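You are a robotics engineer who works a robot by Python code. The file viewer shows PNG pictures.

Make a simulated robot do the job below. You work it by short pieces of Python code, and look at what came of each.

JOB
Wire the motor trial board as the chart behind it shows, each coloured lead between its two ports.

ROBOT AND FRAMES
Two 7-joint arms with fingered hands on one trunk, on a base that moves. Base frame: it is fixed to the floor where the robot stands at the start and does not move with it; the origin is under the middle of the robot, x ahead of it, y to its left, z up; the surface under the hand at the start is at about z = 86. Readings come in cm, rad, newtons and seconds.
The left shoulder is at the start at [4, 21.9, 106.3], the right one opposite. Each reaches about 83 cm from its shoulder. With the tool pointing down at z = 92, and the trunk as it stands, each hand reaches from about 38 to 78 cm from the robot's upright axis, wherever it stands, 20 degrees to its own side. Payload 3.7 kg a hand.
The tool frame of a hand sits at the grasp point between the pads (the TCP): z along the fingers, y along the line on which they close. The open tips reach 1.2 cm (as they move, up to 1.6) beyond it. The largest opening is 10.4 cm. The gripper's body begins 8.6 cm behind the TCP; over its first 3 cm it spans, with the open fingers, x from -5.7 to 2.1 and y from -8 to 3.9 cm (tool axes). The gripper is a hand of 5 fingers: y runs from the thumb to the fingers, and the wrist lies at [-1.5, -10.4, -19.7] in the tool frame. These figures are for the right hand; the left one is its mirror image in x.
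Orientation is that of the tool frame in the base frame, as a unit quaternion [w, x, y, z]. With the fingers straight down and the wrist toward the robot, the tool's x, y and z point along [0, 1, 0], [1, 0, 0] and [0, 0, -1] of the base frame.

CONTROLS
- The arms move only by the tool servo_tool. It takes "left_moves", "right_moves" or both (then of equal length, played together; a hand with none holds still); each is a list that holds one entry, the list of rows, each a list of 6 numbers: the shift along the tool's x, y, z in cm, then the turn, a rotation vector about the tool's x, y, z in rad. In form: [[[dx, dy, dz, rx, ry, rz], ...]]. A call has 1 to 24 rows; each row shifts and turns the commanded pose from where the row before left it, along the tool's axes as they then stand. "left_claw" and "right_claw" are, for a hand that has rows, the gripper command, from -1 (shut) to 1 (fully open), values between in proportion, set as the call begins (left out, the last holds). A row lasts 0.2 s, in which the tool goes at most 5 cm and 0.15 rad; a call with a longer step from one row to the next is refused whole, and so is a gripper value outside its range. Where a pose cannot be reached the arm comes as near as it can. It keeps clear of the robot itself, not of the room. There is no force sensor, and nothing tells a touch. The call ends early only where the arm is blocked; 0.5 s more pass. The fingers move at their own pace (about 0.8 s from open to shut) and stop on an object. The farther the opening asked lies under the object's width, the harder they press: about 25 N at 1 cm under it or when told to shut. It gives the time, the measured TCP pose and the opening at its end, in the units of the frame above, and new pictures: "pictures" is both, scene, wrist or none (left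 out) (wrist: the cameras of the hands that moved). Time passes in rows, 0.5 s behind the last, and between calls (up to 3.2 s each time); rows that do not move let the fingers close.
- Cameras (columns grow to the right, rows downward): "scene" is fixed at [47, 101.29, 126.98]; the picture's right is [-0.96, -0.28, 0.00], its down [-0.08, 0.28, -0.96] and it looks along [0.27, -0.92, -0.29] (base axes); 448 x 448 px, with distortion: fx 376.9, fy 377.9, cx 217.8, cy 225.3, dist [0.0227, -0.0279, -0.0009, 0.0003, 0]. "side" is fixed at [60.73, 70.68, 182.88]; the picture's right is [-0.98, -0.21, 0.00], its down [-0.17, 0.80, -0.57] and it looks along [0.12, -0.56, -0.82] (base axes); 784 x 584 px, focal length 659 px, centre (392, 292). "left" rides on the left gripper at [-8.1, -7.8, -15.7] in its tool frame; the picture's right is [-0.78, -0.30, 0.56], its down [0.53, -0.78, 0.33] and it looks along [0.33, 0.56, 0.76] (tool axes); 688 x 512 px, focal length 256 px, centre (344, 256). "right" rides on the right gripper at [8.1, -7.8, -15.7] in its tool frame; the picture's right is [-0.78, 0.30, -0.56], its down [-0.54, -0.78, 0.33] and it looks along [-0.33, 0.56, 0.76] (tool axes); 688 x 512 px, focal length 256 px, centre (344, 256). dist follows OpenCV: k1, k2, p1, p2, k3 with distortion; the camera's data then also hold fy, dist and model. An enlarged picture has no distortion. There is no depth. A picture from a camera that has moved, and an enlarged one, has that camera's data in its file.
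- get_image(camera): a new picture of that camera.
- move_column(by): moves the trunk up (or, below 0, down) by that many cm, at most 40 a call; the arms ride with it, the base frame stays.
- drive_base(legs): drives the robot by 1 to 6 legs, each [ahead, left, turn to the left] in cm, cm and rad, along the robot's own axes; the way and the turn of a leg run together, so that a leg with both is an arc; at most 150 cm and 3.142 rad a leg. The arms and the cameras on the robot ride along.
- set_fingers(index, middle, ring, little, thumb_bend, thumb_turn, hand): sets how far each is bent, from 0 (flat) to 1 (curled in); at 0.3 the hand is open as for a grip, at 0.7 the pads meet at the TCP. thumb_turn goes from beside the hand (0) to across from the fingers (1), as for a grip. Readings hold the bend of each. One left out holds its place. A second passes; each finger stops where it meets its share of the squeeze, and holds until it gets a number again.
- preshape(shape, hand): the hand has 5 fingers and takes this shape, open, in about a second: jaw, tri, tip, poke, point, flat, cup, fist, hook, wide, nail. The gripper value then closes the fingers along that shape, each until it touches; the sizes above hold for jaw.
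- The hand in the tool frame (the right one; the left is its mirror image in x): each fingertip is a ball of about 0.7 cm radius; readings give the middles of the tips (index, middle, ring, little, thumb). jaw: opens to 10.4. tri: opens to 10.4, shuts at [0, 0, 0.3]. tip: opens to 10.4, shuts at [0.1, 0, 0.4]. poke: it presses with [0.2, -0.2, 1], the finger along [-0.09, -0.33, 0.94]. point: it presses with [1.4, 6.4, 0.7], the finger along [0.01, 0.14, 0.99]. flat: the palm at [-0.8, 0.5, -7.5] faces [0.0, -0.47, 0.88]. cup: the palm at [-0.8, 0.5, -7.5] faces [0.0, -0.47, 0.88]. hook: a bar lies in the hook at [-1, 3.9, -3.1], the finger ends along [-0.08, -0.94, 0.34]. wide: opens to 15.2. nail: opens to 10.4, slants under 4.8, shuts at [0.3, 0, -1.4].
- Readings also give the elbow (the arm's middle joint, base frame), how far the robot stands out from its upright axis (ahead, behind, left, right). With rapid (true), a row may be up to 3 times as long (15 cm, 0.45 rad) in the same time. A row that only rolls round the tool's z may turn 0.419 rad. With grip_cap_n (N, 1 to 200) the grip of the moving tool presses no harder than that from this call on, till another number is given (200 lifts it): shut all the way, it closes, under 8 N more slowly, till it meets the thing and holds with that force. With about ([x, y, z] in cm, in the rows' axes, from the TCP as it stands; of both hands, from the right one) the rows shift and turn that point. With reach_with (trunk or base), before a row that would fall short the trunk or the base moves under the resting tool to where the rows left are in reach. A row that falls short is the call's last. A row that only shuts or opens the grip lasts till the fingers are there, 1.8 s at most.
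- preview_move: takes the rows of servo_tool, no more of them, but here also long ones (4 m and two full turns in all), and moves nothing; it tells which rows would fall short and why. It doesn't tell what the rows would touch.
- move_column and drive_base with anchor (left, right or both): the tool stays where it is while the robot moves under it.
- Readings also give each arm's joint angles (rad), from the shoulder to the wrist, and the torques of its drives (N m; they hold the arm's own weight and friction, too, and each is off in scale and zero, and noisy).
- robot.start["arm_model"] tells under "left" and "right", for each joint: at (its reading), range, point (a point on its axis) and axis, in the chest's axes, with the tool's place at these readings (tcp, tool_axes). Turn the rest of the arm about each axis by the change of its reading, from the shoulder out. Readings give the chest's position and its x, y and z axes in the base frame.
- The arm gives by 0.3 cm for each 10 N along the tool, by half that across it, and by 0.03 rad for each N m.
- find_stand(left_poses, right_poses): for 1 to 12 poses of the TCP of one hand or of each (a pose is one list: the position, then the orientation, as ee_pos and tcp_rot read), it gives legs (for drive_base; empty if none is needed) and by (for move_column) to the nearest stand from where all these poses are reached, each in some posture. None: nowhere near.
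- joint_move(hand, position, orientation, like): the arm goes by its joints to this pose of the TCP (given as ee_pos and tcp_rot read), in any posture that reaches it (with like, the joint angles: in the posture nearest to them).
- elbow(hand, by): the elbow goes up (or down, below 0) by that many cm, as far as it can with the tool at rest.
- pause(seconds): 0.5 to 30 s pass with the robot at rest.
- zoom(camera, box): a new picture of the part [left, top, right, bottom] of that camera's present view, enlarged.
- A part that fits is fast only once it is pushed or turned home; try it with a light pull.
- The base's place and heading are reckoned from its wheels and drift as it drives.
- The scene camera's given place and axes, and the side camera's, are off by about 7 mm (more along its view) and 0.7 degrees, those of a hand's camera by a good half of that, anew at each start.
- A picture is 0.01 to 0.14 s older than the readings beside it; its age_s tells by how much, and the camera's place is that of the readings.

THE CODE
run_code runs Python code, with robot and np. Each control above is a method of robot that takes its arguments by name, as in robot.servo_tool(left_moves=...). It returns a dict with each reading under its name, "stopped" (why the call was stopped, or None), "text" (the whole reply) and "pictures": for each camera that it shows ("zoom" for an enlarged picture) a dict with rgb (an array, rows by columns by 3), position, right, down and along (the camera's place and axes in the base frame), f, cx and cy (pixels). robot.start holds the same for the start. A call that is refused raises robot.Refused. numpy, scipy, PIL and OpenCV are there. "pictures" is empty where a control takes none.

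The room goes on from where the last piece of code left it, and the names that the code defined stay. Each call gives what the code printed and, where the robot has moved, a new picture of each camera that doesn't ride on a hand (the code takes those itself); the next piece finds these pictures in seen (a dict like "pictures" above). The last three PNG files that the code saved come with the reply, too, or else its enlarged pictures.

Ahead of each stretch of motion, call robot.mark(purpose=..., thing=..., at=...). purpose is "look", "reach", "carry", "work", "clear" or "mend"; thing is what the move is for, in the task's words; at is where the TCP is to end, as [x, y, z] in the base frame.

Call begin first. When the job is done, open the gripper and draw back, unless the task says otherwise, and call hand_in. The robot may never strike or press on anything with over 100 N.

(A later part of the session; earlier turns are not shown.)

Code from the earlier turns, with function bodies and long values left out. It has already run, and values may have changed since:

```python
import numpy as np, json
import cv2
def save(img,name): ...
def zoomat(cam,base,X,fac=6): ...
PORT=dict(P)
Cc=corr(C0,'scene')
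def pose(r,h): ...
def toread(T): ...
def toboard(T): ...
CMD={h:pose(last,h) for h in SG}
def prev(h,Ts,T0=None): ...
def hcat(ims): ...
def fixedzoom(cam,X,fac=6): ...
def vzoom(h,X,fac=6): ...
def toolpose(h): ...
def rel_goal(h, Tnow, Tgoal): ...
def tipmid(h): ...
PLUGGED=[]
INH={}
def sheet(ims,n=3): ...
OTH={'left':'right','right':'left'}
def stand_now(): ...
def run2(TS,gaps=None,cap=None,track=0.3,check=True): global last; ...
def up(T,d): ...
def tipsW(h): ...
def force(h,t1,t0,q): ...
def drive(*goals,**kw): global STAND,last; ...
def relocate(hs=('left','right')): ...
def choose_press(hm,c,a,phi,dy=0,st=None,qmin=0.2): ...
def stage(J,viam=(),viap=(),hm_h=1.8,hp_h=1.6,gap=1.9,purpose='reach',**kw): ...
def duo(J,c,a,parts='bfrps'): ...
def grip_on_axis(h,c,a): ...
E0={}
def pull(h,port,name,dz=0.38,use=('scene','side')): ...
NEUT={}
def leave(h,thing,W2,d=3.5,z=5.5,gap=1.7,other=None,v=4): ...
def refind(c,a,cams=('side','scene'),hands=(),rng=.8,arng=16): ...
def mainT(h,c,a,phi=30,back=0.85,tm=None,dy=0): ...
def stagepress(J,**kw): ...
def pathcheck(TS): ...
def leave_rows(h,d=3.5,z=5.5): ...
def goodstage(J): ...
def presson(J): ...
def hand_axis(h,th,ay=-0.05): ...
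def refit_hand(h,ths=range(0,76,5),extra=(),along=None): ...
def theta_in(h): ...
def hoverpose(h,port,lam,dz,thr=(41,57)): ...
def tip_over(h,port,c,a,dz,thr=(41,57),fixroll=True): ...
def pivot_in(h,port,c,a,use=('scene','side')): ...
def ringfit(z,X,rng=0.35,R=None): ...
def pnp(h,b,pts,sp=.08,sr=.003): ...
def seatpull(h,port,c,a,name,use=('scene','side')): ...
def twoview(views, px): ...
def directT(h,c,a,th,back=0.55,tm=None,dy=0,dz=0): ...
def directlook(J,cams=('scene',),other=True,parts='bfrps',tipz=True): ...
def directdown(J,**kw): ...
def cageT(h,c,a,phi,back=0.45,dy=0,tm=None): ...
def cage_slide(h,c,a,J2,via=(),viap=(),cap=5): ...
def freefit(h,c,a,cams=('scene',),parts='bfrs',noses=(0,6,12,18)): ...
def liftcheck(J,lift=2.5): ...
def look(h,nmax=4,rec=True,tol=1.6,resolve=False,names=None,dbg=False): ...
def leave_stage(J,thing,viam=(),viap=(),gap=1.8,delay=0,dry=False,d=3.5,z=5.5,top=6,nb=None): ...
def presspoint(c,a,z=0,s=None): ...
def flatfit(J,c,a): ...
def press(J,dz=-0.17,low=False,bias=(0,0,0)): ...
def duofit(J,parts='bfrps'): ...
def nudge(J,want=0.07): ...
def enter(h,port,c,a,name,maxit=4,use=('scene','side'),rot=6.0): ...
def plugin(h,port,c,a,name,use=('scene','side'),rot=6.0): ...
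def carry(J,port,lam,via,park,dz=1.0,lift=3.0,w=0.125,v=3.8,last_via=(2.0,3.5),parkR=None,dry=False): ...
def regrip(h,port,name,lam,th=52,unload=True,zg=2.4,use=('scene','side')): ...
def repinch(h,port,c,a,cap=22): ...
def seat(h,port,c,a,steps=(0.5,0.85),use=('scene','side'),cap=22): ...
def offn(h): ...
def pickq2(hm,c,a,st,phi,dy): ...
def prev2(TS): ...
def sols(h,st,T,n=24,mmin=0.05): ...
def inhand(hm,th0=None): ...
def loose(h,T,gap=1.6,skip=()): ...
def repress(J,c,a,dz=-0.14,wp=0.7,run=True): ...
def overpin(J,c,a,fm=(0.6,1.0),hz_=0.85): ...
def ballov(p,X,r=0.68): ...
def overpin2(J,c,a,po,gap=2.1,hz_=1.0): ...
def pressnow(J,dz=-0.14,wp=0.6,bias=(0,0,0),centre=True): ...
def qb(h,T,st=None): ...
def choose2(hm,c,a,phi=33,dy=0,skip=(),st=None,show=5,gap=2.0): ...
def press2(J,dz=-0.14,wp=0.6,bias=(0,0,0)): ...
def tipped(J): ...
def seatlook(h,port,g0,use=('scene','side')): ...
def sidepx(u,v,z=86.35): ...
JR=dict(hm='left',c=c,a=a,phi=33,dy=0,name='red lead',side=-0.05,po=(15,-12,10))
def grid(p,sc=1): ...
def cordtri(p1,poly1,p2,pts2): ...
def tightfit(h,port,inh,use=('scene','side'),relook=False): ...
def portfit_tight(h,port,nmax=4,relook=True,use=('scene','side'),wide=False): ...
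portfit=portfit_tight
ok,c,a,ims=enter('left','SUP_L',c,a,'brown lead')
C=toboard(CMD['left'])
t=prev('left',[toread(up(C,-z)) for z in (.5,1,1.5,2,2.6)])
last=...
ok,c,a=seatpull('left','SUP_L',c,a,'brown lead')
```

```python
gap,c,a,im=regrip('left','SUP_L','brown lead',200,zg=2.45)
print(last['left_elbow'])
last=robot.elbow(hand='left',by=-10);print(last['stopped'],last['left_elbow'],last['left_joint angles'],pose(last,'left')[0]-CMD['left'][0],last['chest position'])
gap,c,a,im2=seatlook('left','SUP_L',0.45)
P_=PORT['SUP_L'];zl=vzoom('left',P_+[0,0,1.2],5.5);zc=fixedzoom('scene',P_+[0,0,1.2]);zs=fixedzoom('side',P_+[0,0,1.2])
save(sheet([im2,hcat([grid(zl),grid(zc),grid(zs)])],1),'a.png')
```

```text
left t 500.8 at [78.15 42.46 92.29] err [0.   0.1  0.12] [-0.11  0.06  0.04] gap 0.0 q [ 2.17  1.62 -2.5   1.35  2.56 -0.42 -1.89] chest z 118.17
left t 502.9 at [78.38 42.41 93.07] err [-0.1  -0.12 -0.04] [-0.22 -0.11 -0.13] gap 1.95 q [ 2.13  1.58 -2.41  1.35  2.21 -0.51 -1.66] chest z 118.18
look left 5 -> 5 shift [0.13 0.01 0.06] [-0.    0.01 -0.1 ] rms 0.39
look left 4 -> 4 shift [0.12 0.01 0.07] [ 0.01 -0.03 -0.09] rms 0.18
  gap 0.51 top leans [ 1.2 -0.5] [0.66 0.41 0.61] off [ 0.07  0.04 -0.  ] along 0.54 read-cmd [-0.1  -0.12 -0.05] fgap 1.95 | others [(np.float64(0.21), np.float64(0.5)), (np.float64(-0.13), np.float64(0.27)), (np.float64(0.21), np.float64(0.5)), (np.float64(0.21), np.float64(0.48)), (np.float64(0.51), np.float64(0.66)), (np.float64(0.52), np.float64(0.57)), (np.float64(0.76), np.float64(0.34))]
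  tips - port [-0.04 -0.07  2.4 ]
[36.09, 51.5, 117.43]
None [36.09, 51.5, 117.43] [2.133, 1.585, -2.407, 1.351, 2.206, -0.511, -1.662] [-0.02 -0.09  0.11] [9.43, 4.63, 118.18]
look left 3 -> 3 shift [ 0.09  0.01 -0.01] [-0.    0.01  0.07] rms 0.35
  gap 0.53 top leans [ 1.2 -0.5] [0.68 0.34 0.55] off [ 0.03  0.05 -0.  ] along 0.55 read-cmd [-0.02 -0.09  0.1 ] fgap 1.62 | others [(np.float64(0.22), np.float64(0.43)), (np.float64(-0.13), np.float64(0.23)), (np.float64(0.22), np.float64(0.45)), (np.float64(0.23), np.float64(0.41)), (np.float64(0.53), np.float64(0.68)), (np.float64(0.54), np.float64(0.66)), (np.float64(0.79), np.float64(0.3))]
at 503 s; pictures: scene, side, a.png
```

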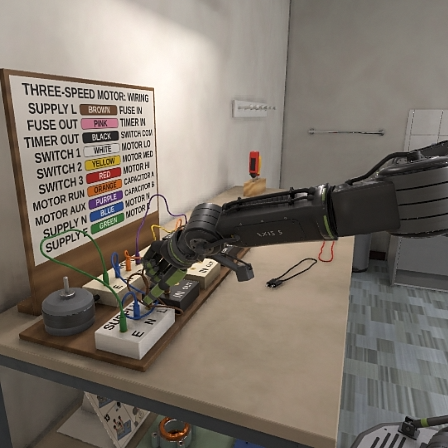

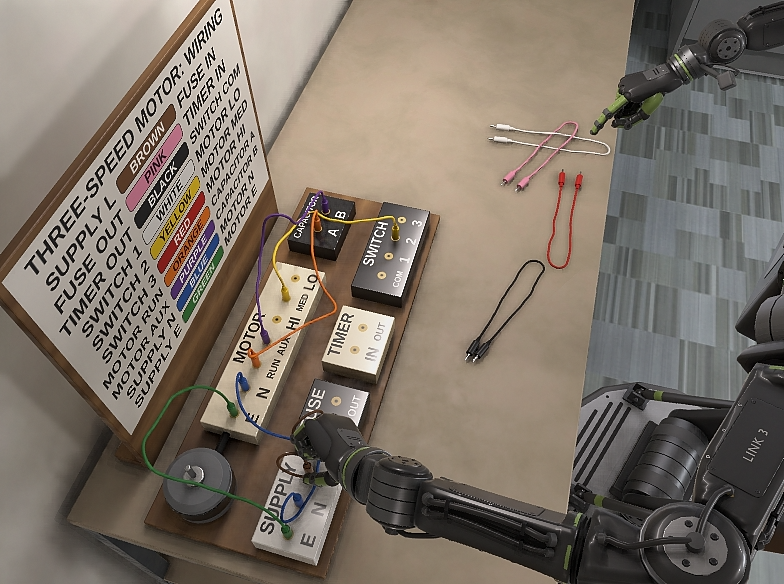

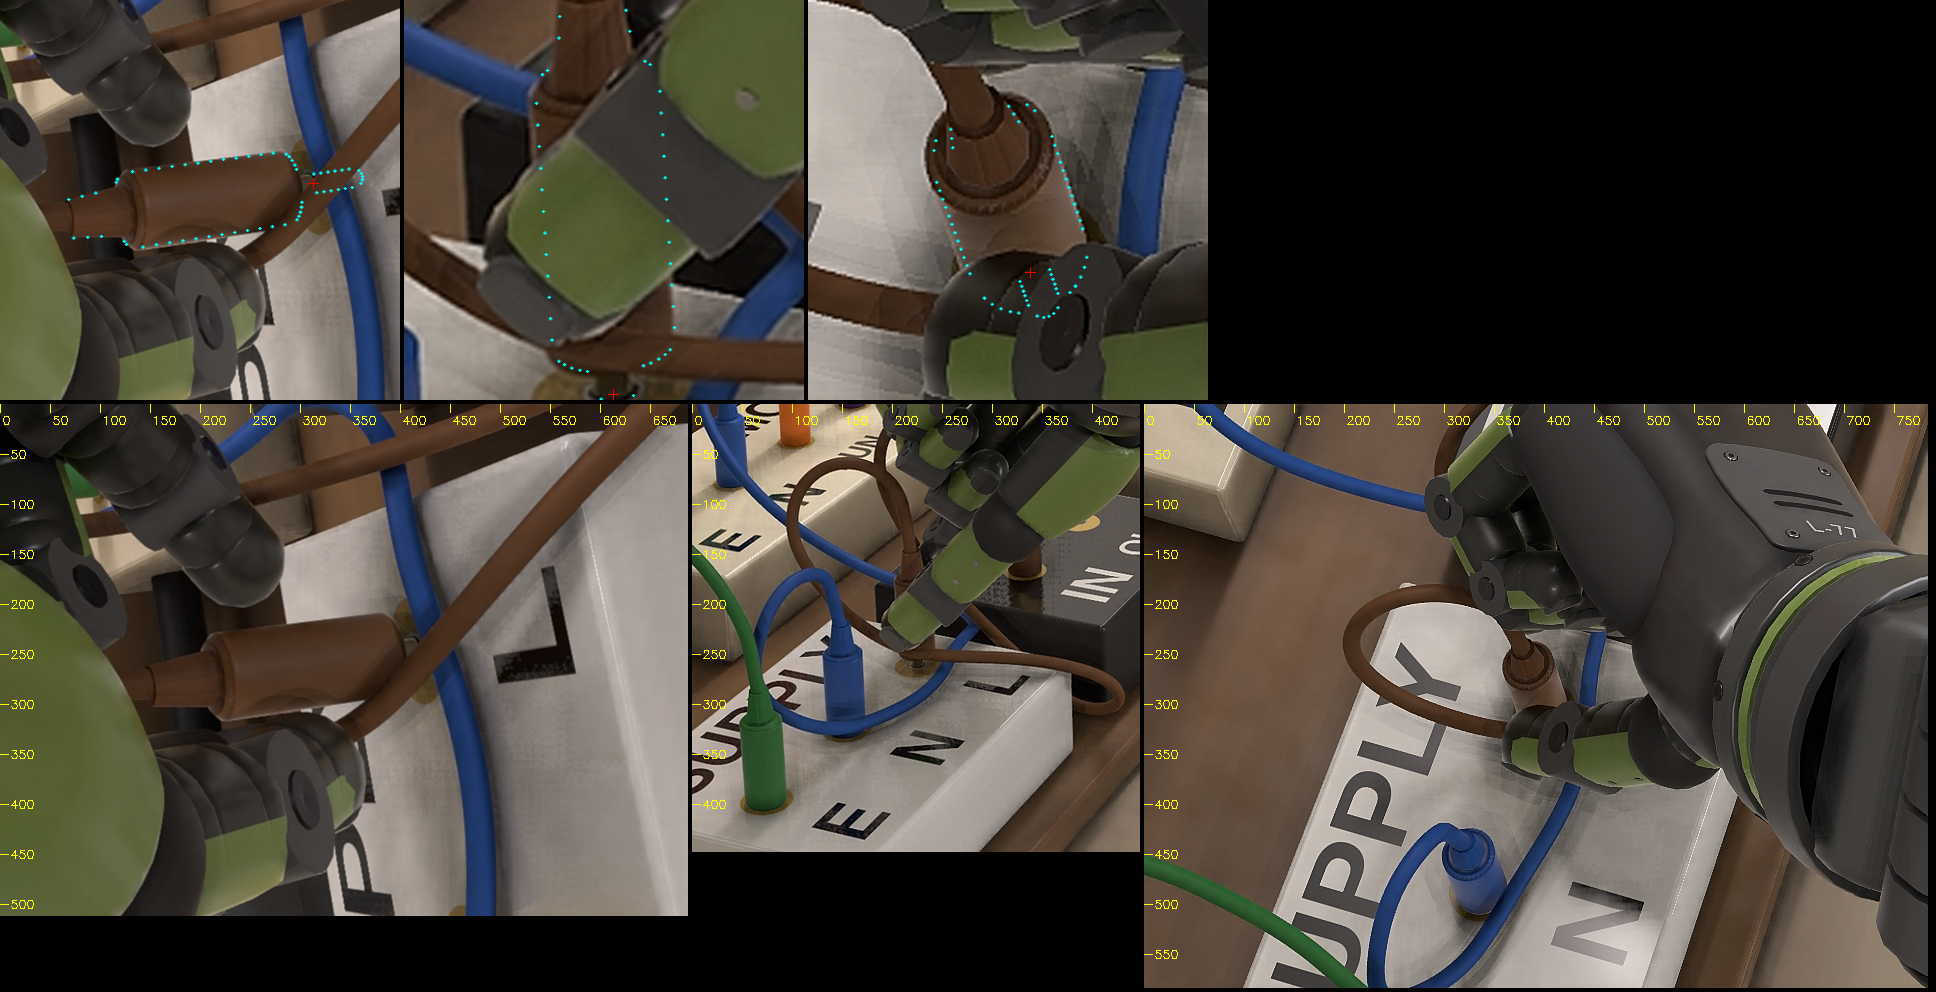

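```python
gap,c,a,im=repinch('left','SUP_L',c,a);print(offn('left'))
C=toboard(CMD['left']);t=prev('left',[toread(up(C,-z)) for z in (1.0,2.0)]);print(t[:100])
if abs(offn('left'))<0.2 and t.startswith('every'):
    gap,c,a,ims=seat('left','SUP_L',c,a,steps=(0.6,0.75))
    if gap<0.07:
        gap,im=pull('left','SUP_L','brown lead');ims.append(im)
    save(sheet(ims[-3:],1),'a.png');print(gap,PLUGGED)
else: save(im,'a.png')
```

```text
centring [-0.01  0.16 -0.  ]
left t 504.2 at [78.38 42.52 93.29] err [-0.09 -0.17  0.18] [-0.37 -0.13 -0.06] gap 0.5 q [ 2.13  1.59 -2.4   1.35  2.21 -0.51 -1.67] chest z 118.05
look left 4 -> 4 shift [ 0.22 -0.04  0.12] [-0.04 -0.07 -0.04] rms 0.45
  gap 0.51 top leans [ 1.5 -0.7] [0.55 0.48 0.41] off [ 0.2  -0.17 -0.01] along 0.41 read-cmd [-0.09 -0.17  0.18] fgap 0.5 | others [(np.float64(0.22), np.float64(0.39)), (np.float64(-0.12), np.float64(0.27)), (np.float64(0.21), np.float64(0.36)), (np.float64(0.22), np.float64(0.39)), (np.float64(0.51), np.float64(0.55)), (np.float64(0.51), np.float64(0.52)), (np.float64(0.76), np.float64(0.3))]
0.133998655506823
every row is in reach
left fingertips at the last pose, as now bent (base frame): [[78.9, 41.9, 90.8
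left t 505.3 at [78.39 42.51 92.9 ] err [ 0.01 -0.32  0.9 ] [-0.18 -0.58 -0.03] gap 0.28 q [ 2.09  1.57 -2.43  1.33  2.33 -0.46 -1.77] chest z 119.0
look left 4 -> 4 shift [ 0.24 -0.07  0.08] [-0.08 -0.06 -0.1 ] rms 0.54
  gap 0.50 top leans [2.1 0.5] [0.43 0.34 0.48] off [ 0.1  -0.13 -0.  ] along 0.23 read-cmd [ 0.01 -0.32  0.89] fgap 0.28 | others [(np.float64(0.2), np.float64(0.36)), (np.float64(-0.14), np.float64(0.27)), (np.float64(0.2), np.float64(0.39)), (np.float64(0.21), np.float64(0.41)), (np.float64(0.5), np.float64(0.43)), (np.float64(0.5), np.float64(0.41)), (np.float64(0.8), np.float64(0.2))]
left t 506.2 at [78.11 42.4  92.43] err [-0.11 -0.45  1.18] [-0.31 -1.08 -0.11] gap 0.2 q [ 2.08  1.57 -2.44  1.33  2.37 -0.45 -1.8 ] chest z 118.97
look left 3 -> 3 shift [ 0.24  0.1  -0.01] [ 0.07 -0.01  0.03] rms 0.49
  gap 0.44 top leans [1.  4.7] [0.2  0.48 0.25] off [ 0.3   0.   -0.01] along 0.15 read-cmd [-0.11 -0.45  1.17] fgap 0.2 | others [(np.float64(0.19), np.float64(0.25)), (np.float64(-0.07), np.float64(0.16)), (np.float64(0.15), np.float64(0.2)), (np.float64(0.22), np.float64(0.23)), (np.float64(0.44), np.float64(0.2)), (np.float64(0.56), np.float64(0.14)), (np.float64(0.83), np.float64(0.14))]
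  force [-5.85 -2.38 19.59]
0.4359266910621358 ['CAP_B', 'M_AUX', 'M_RUN', 'CAP_A', 'SUP_E', 'M_E', 'SW_2', 'M_MED', 'SUP_N', 'M_N', 'FUSE_IN']
at 506 s; pictures: scene, side, a.png
```

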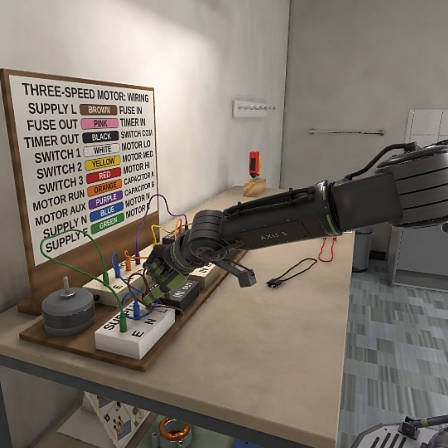

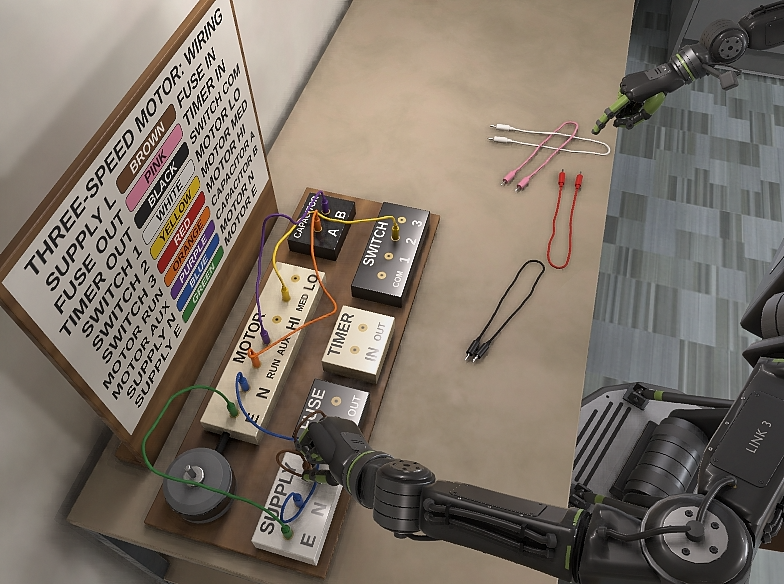

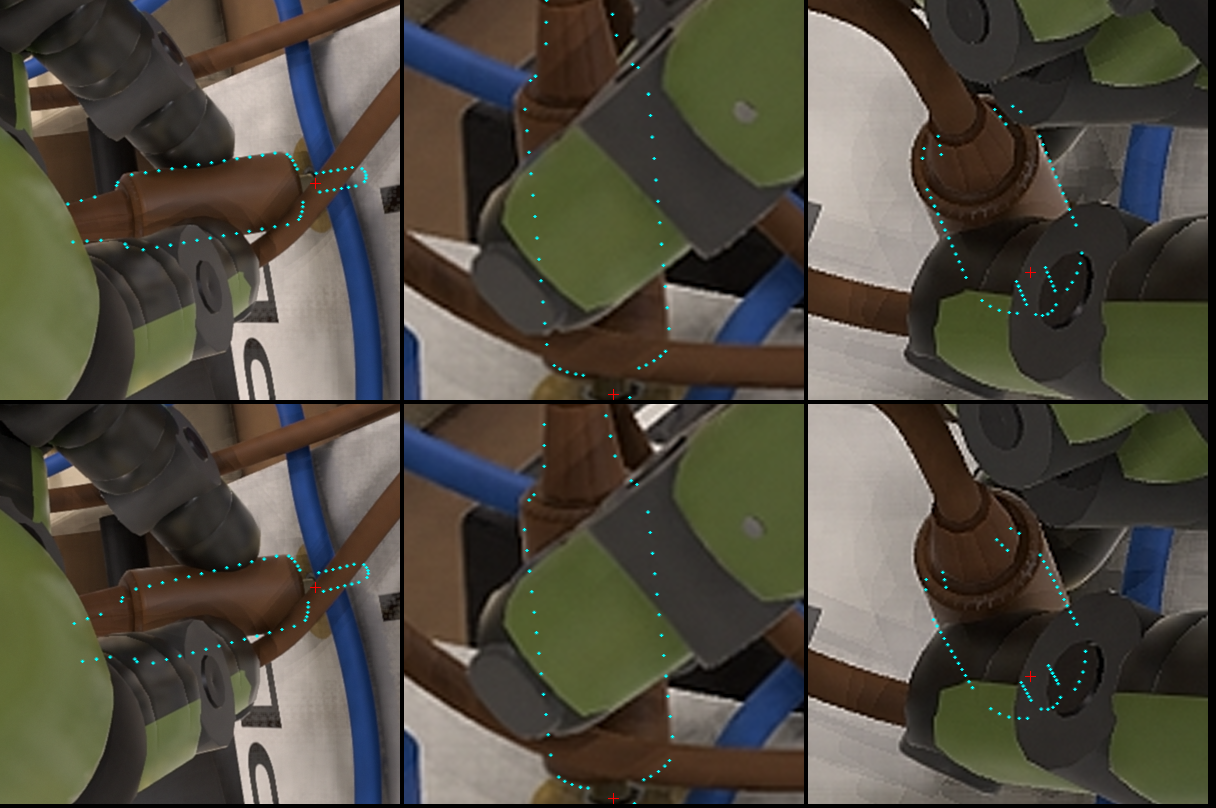

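```python
gap,c,a,im=regrip('left','SUP_L','brown lead',200,zg=3.9)
T=toolpose('left');g=T[0]+T[1]@(tipmid('left')+[0,0.12,0]);print('axis - tips',(grip_on_axis('left',c,a)-g))
save(im,'a.png')
```

```text
left t 507.0 at [78.   42.27 92.77] err [-0.11 -0.13  0.24] [-0.08 -0.08  0.16] gap 0.15 q [ 2.09  1.58 -2.41  1.36  2.26 -0.47 -1.71] chest z 118.91
left t 508.9 at [78.31 42.44 94.63] err [-0.08 -0.1   0.04] [-0.02 -0.03 -0.07] gap 1.81 q [ 2.11  1.6  -2.35  1.36  2.15 -0.54 -1.62] chest z 118.92
look left 3 -> 3 shift [0.21 0.1  0.05] [ 0.01 -0.   -0.03] rms 0.26
look left 3 -> 3 shift [0.21 0.1  0.06] [ 0.01 -0.   -0.04] rms 0.21
  gap 0.48 top leans [ 0.5 -0.7] [0.48 0.39 0.45] off [ 0.19 -0.01 -0.  ] along 2.03 read-cmd [-0.08 -0.1   0.04] fgap 1.81 | others [(np.float64(0.42), np.float64(0.41)), (np.float64(-0.17), np.float64(0.34)), (np.float64(0.21), np.float64(0.36)), (np.float64(0.39), np.float64(0.41)), (np.float64(0.46), np.float64(0.48)), (np.float64(0.48), np.float64(0.48)), (np.float64(0.65), np.float64(0.43))]
  tips - port [-0.16 -0.06  3.86]
axis - tips [ 0.15  0.1  -0.  ]
at 509 s; pictures: scene, side, a.png
```

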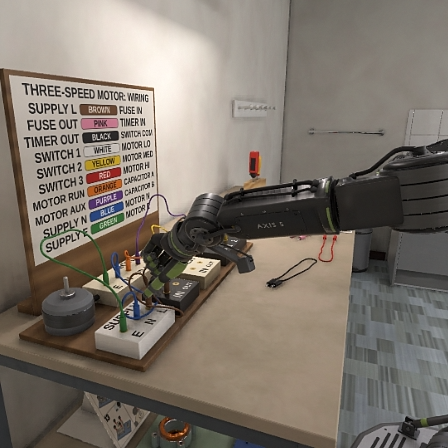

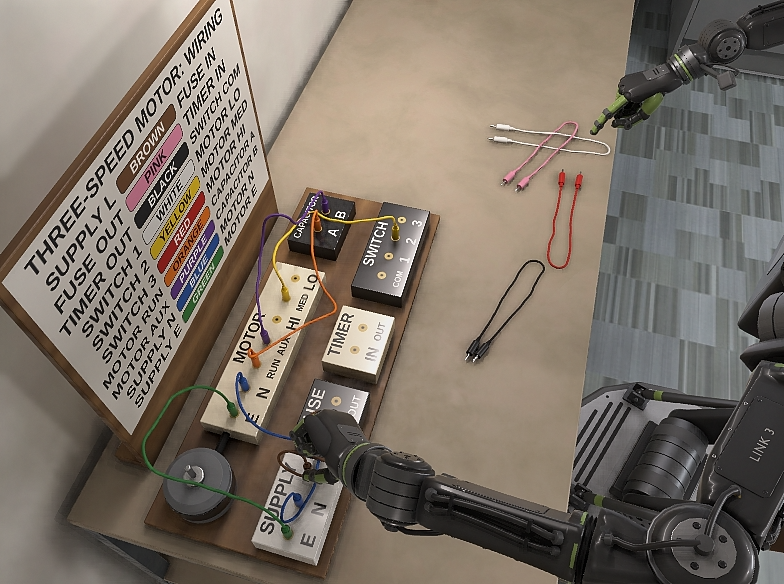

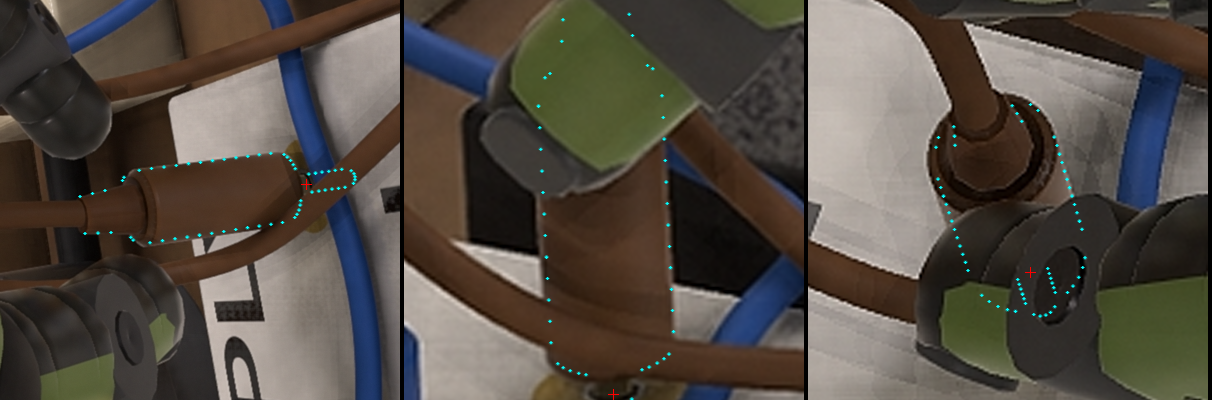

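```python
h='left';C=up(toboard(CMD[h]),[0.16,0.08,-0.14])
robot.mark(purpose='work',thing='brown lead into SUPPLY L',at=(C[0]+[0,0,-0.7]).tolist())
run2({h:[toread(C)]*3},gaps={h:0},cap=22,track=0,check=False)
f=np.array(last['left_fingertips']);print(f[0],f[4],np.linalg.norm(f[0]-f[4]))
gap,c,a,im=seatlook(h,'SUP_L',0.45);print(offn(h),[t-PORT['SUP_L'] for t in tipsW(h)[::4]])
P_=PORT['SUP_L']+[0,0,3];save(sheet([im,hcat([vzoom('left',P_,6)['rgb'],fixedzoom('scene',P_)['rgb'],fixedzoom('side',P_)['rgb']])],1),'a.png')
```

```text
left t 510.0 at [78.61 42.57 94.5 ] err [ 0.06 -0.05  0.05] [ 0.1  -0.05 -0.02] gap 0.33 q [ 2.11  1.59 -2.36  1.35  2.18 -0.53 -1.64] chest z 118.92
[-0.22  0.6   0.39] [ 0.04 -1.1   0.26] 1.7246738822165775
look left 3 -> 3 shift [0.1  0.02 0.02] [-0.    0.02 -0.08] rms 0.34
  gap 0.42 top leans [ 0.3 -0.8] [0.45 0.39 0.23] off [ 0.07 -0.21 -0.  ] along 1.96 read-cmd [ 0.06 -0.05  0.05] fgap 0.33 | others [(np.float64(0.21), np.float64(0.39)), (np.float64(-0.15), np.float64(0.41)), (np.float64(0.2), np.float64(0.45)), (np.float64(0.22), np.float64(0.43)), (np.float64(0.42), np.float64(0.45)), (np.float64(0.58), np.float64(0.39)), (np.float64(0.73), np.float64(0.25))]
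-0.002937124752764726 [array([ 0.17, -0.64,  3.61]), array([-0.29,  1.  ,  3.87])]
at 510 s; pictures: scene, side, a.png
```

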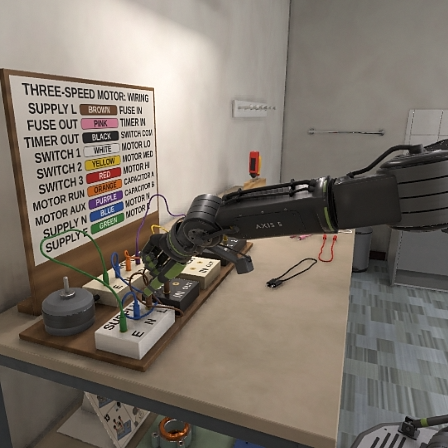

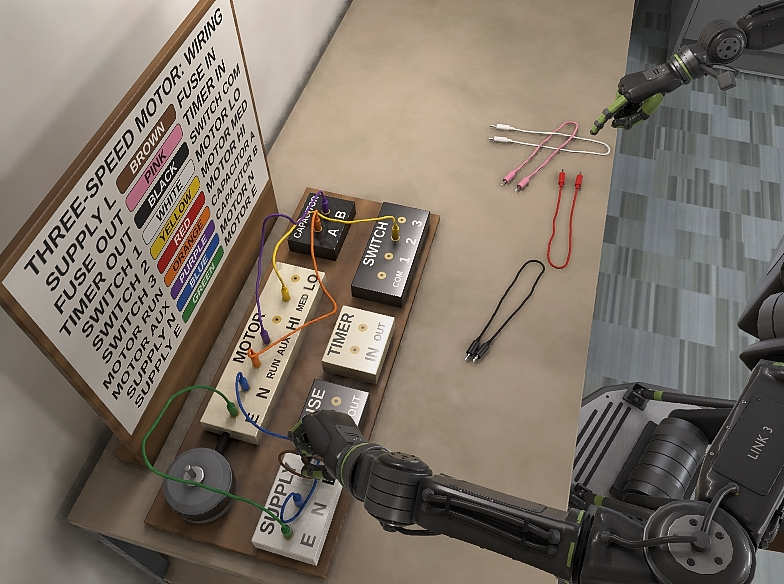

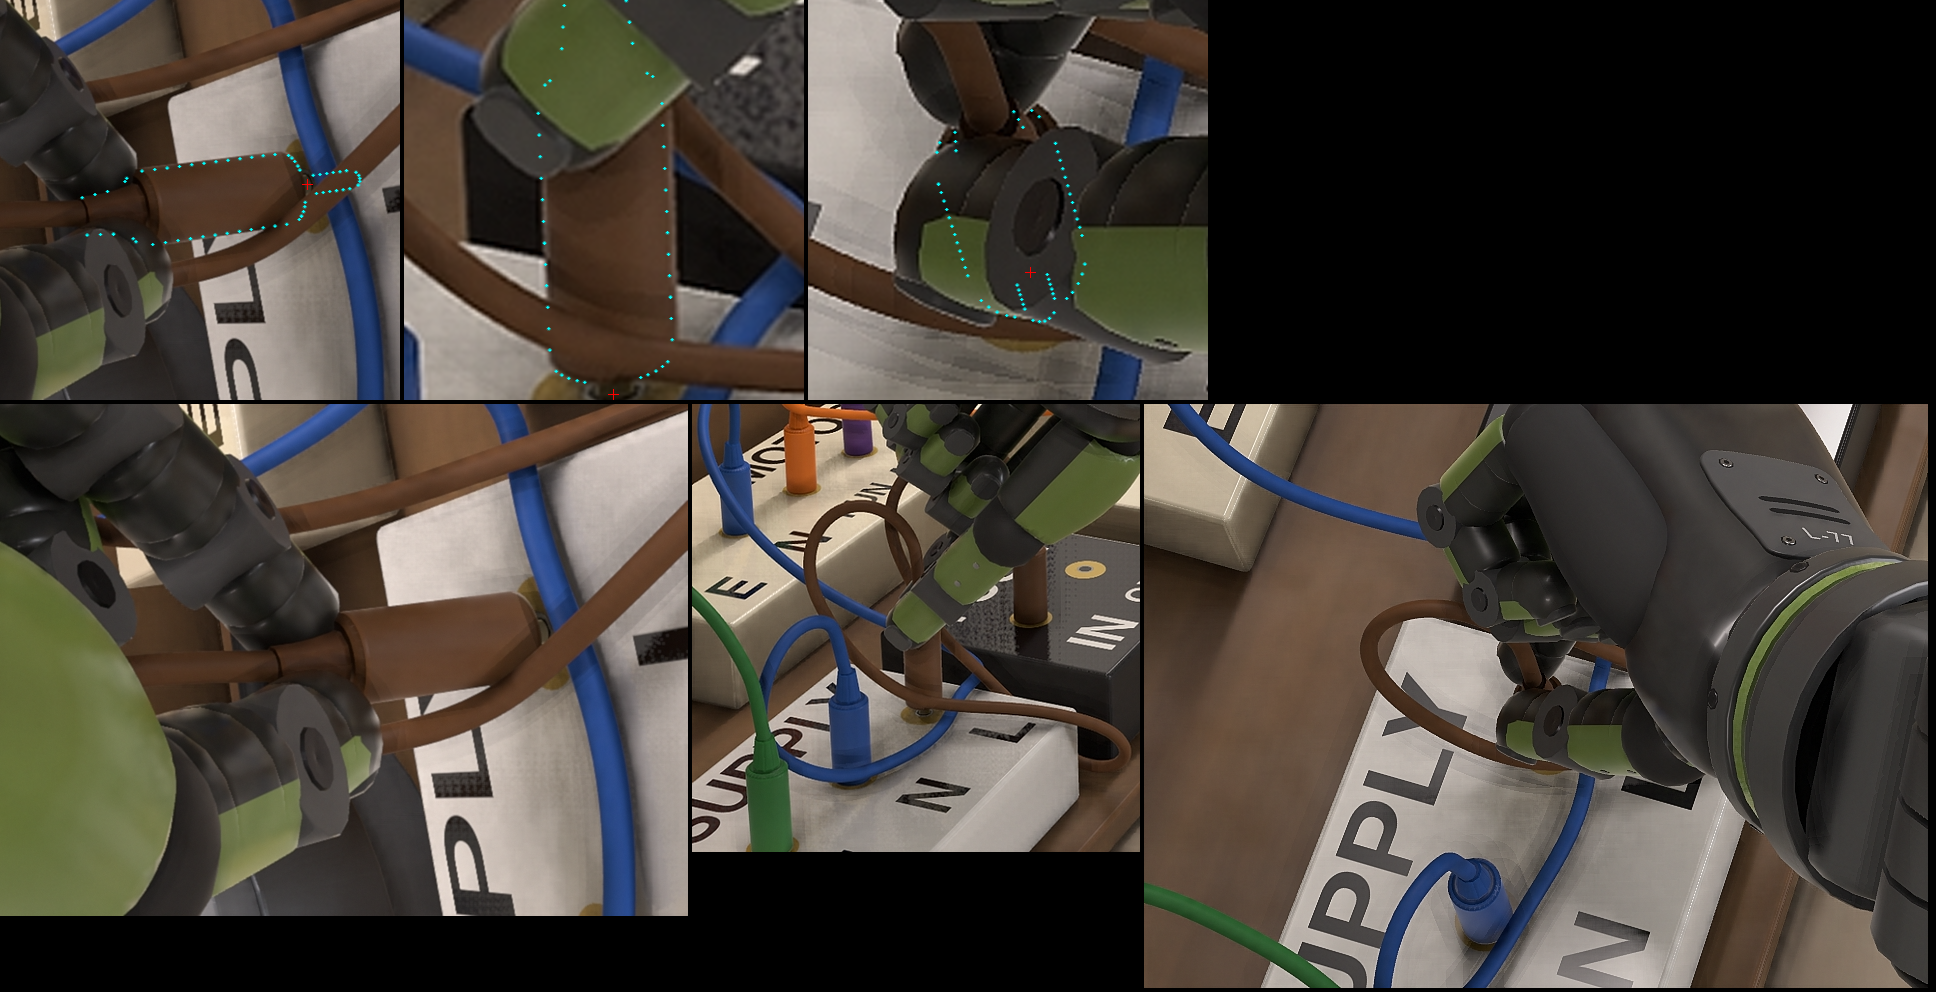

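```python
C=toboard(CMD[h]);E0[h]=toboard(pose(last,h))[0]-C[0];ff=-C[1][:,1]*[1,1,0];t0=np.array(last[h+'_joint torques'])
run2({h:[toread(up(C,ff*0.12*z+[0,0,-z])) for z in (0.5,1.1,1.55)]},track=0,check=False)
gap,c,a,im=seatlook(h,'SUP_L',0.1);print('force',force(h,last[h+'_joint torques'],t0,np.array(last[h+'_joint angles'])),offn(h))
P_=PORT['SUP_L']+[0,0,2];save(sheet([im,hcat([vzoom('left',P_,6)['rgb'],fixedzoom('scene',P_)['rgb']])],1),'a.png')
```

```text
left t 511.0 at [78.48 42.47 93.91] err [-0.01 -0.33  1.01] [-0.22 -0.95 -0.07] gap 0.0 q [ 2.06  1.56 -2.39  1.33  2.33 -0.47 -1.76] chest z 119.68
look left 3 -> 3 shift [0.05 0.03 0.08] [ 0.04  0.02 -0.16] rms 0.58
  gap 0.19 top leans [ 0.2 -0.3] [0.39 0.25 0.25] off [-0.1  -0.19 -0.  ] along 1.67 read-cmd [-0.01 -0.33  1.01] fgap 0.0 | others [(np.float64(-0.24), np.float64(0.48)), (np.float64(-0.02), np.float64(0.3)), (np.float64(-0.02), np.float64(0.25)), (np.float64(0.19), np.float64(0.39)), (np.float64(0.42), np.float64(0.23)), (np.float64(0.48), np.float64(0.23)), (np.float64(0.75), np.float64(0.2))]
force [-6.15 -0.9  22.12] -0.155951335715187
at 511 s; pictures: scene, side, a.png
```

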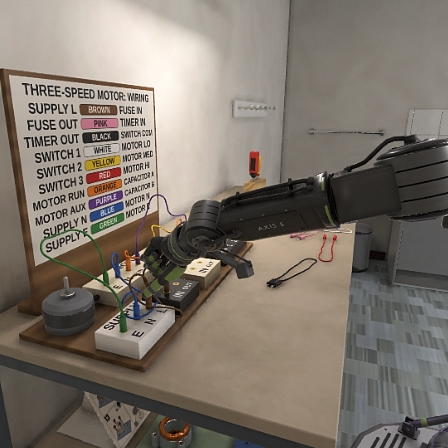

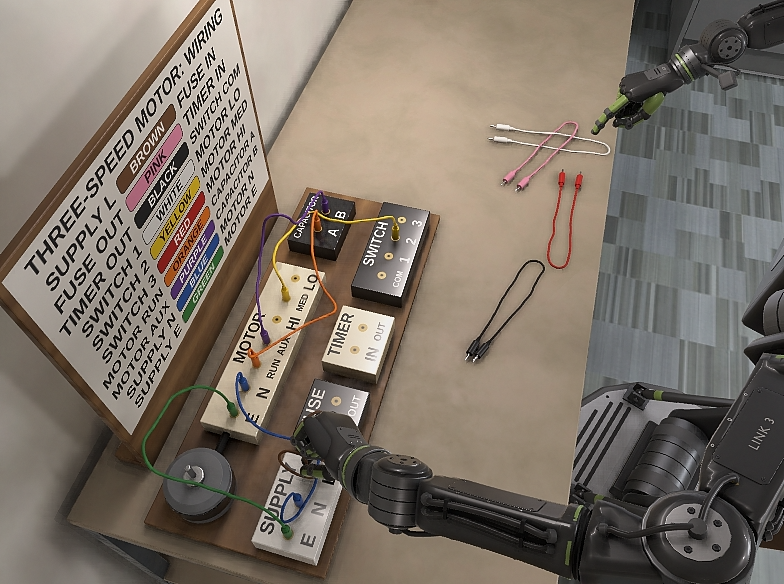

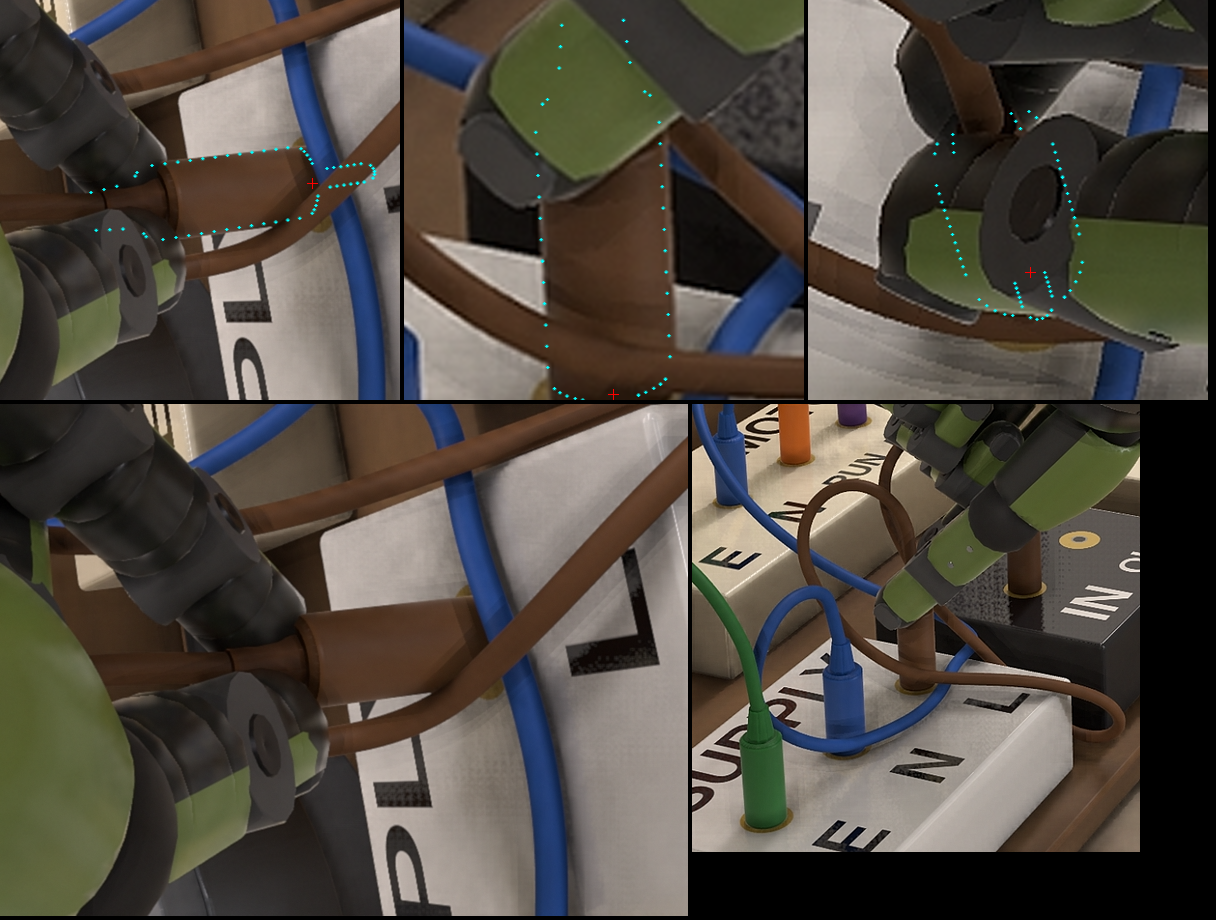

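```python
g,im=pull('left','SUP_L','brown lead')
zc=zoomat('scene',Cc,PORT['SUP_L']+[0,0,1],6)
save(sheet([im,hcat([vzoom('left',P_,6)['rgb'],cv2.resize(fixedzoom('scene',PORT['SUP_L']+[0,0,1])['rgb'][120:330,100:330],None,fx=2.5,fy=2.5,interpolation=cv2.INTER_CUBIC)])],1),'a.png');print(PLUGGED)
```

```text
left t 511.9 at [78.78 42.5  94.15] err [ 0.36 -0.02 -0.29] [-0.12 -0.09 -0.09] gap 0.0 q [ 2.07  1.58 -2.36  1.35  2.23 -0.49 -1.68] chest z 119.75
look left 4 -> 4 shift [0.1  0.04 0.17] [-0.07 -0.09 -0.11] rms 0.48
  gap -0.00 top leans [0.1 0.2] [0.36 0.39 0.27] off [-0.36  0.14  0.  ] along 2.35 read-cmd [ 0.36 -0.02 -0.29] fgap 0.0 | others [(np.float64(0.19), np.float64(0.43)), (np.float64(-0.0), np.float64(0.36)), (np.float64(0.17), np.float64(0.39)), (np.float64(0.21), np.float64(0.45)), (np.float64(0.43), np.float64(0.3)), (np.float64(0.5), np.float64(0.34)), (np.float64(0.86), np.float64(0.25))]
['CAP_B', 'M_AUX', 'M_RUN', 'CAP_A', 'SUP_E', 'M_E', 'SW_2', 'M_MED', 'SUP_N', 'M_N', 'FUSE_IN', 'SUP_L']
at 512 s; pictures: scene, side, a.png
```

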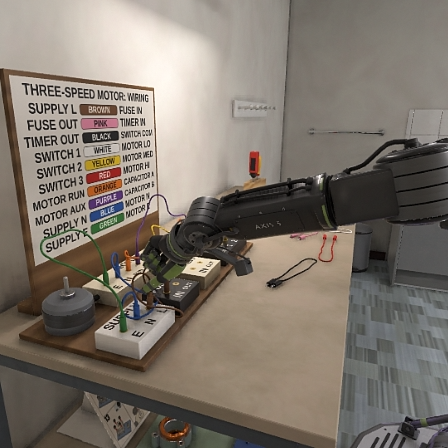

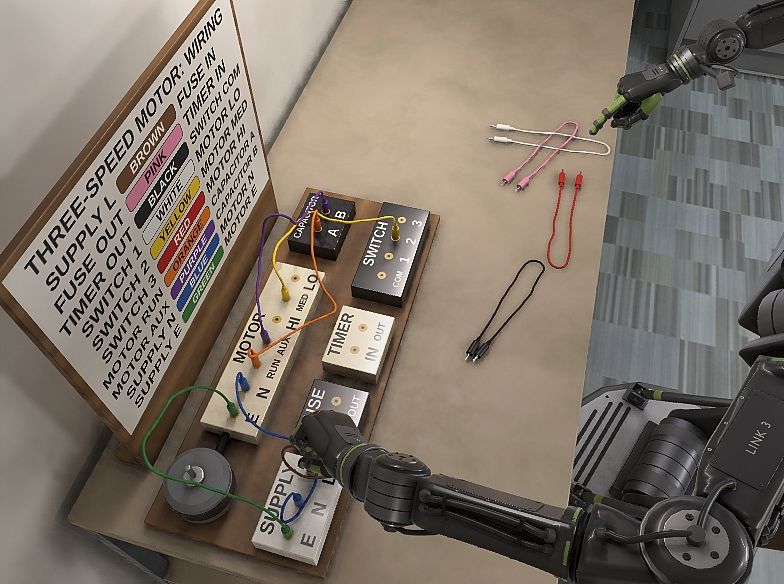

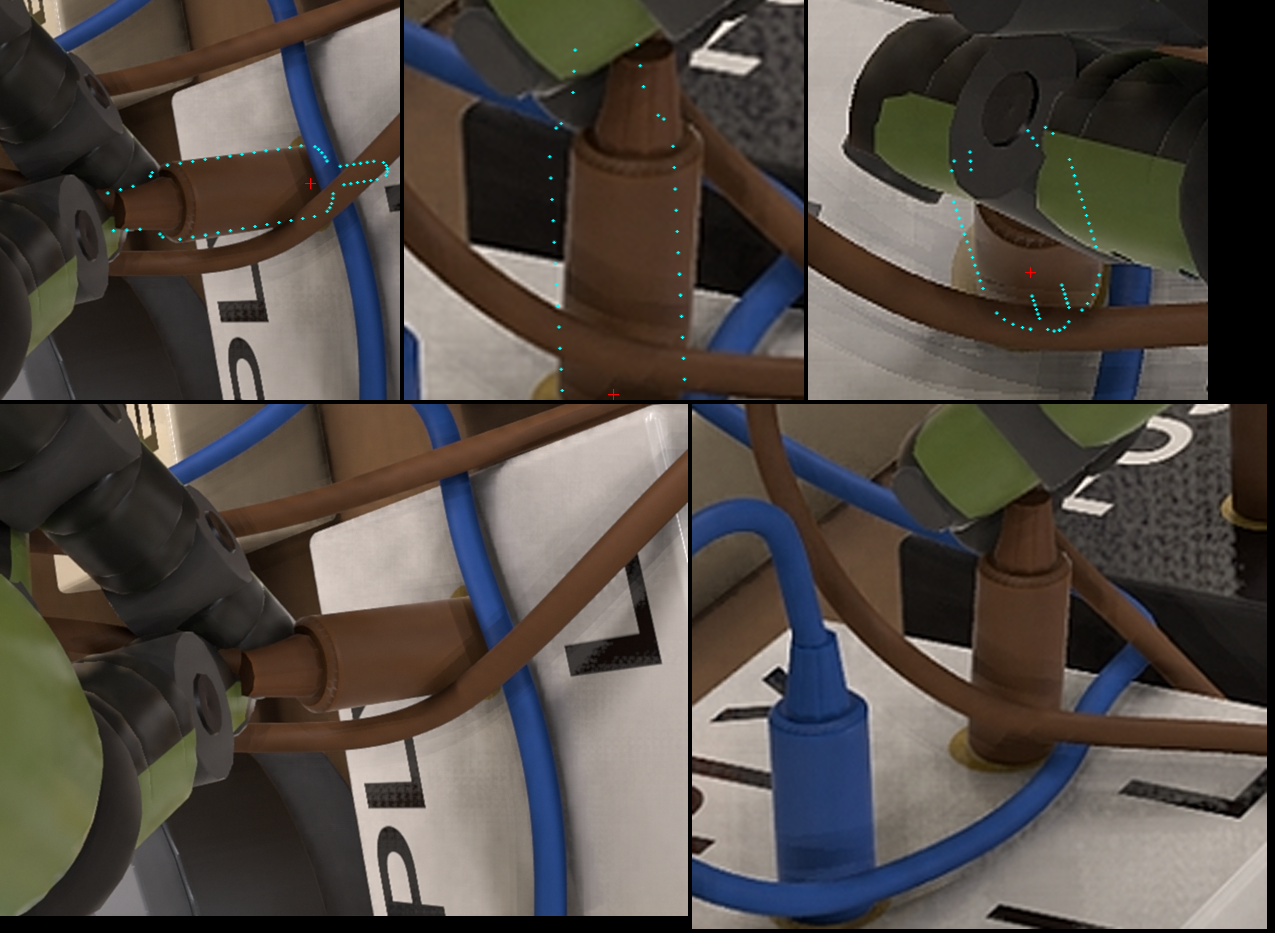

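```python
def closein(J,hz_=0.9,wp=0.6):
    hm=J['hm'];hp=OTH[hm];cm,am,_=J['fit'][hm];cp,ap,ip=J['fit'][hp]
    if np.linalg.norm(cp-cm)>0.5 or abs(ap@am)<0.99 or ip[0]<0.35: print('fits differ');cp,ap=cm,am
    Tm=mainT(hm,cm,am,J['phi'],back=0.85,tm=tipmid(hm),dy=J['dy']);Tm=up(Tm,Tm[1][:,1]*J.get('side',0));gm=rel_goal(hm,toolpose(hm),Tm)
    d=wp*presspoint(cp,ap,hz_)+(1-wp)*presspoint(cm,am,hz_)-tipsW(hp)[0];Cp=toboard(CMD[hp])
    robot.mark(purpose='reach',thing=J['name'],at=Tm[0].tolist())
    if not run2({hm:[toread(up(gm,z)) for z in(1.2,0.5,0.1,0)],hp:[toread(up(Cp,d*f)) for f in(.4,.8,1,1)]},track=0): return False
    look(hp,2,rec=False);look(hm,3);flatfit(J,cm,am);e=[presspoint(*J['fit'][k][:2])-tipsW(hp)[0] for k in (hm,hp)];print('press point - tip',e)
    return min(J['fit'][k][2][0] for k in (hm,hp))>0.4 and np.linalg.norm(e[0]-e[1])<0.3 and np.linalg.norm(e[0][:2])<0.6
J=JR;h='left'
NEUT[h]=up(toboard(CMD[h]),-0.1)
# open in place first row, then away
ok=leave_stage(J,'brown lead',viam=[((64,25,102),0.3),((50,-14,98),0.8)],gap=1.9,delay=10,dry=True)
```

```text
hands apart min [7.7 1.9] at [22 23] room {'left': ((0.45, 'ttip', 'plug SUP_L'), 0), 'right': ((3.44, 'iDIP', 'table'), 23)}
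not run
at 512 s; pictures: scene, side
```

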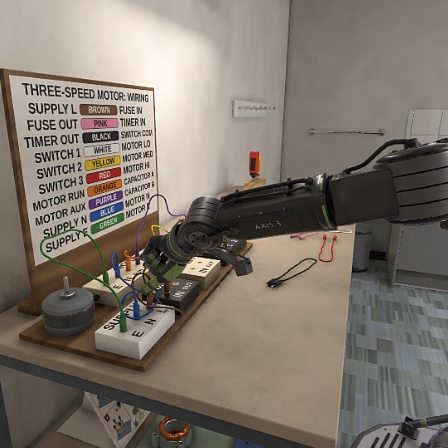

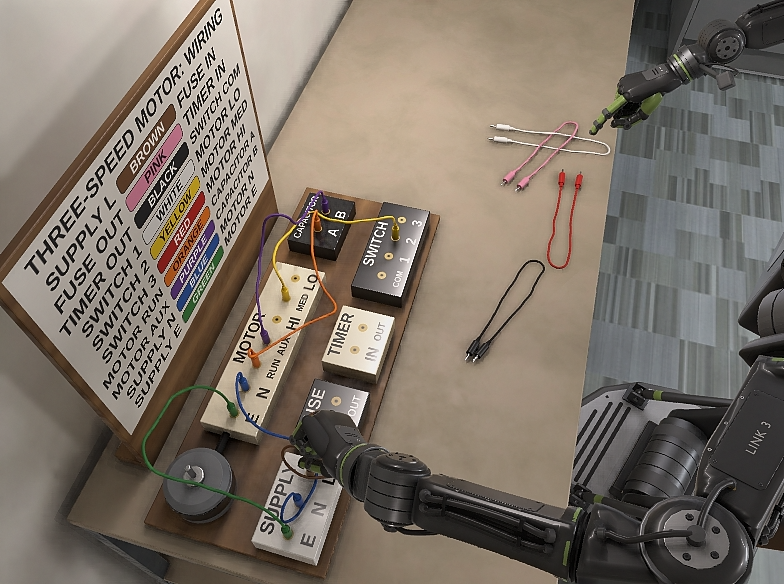

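```python
robot.mark(purpose='clear',thing='brown lead',at=NEUT[h][0].tolist())
run2({h:[toread(NEUT[h])]},gaps={h:1.9},cap=20,track=0,check=False)
look(h,2,rec=False);P_=PORT['SUP_L']+[0,0,3]
save(hcat([vzoom('left',P_,5)['rgb'],fixedzoom('scene',P_)['rgb'],fixedzoom('side',P_)['rgb']]),'a.png');print(np.array(last['left_fingertips'])[::4])
```

```text
left t 513.1 at [78.52 42.44 94.36] err [ 0.1  -0.08  0.02] [ 0.07  0.09 -0.03] gap 2.16 q [ 2.06  1.57 -2.37  1.34  2.24 -0.49 -1.68] chest z 119.76
look left 3 -> 3 shift [0.16 0.15 0.04] [ 0.1  -0.01  0.  ] rms 0.44
[[ 0.01  1.65  0.29]
 [ 0.08 -1.85  0.29]]
at 513 s; pictures: scene, side, a.png
```

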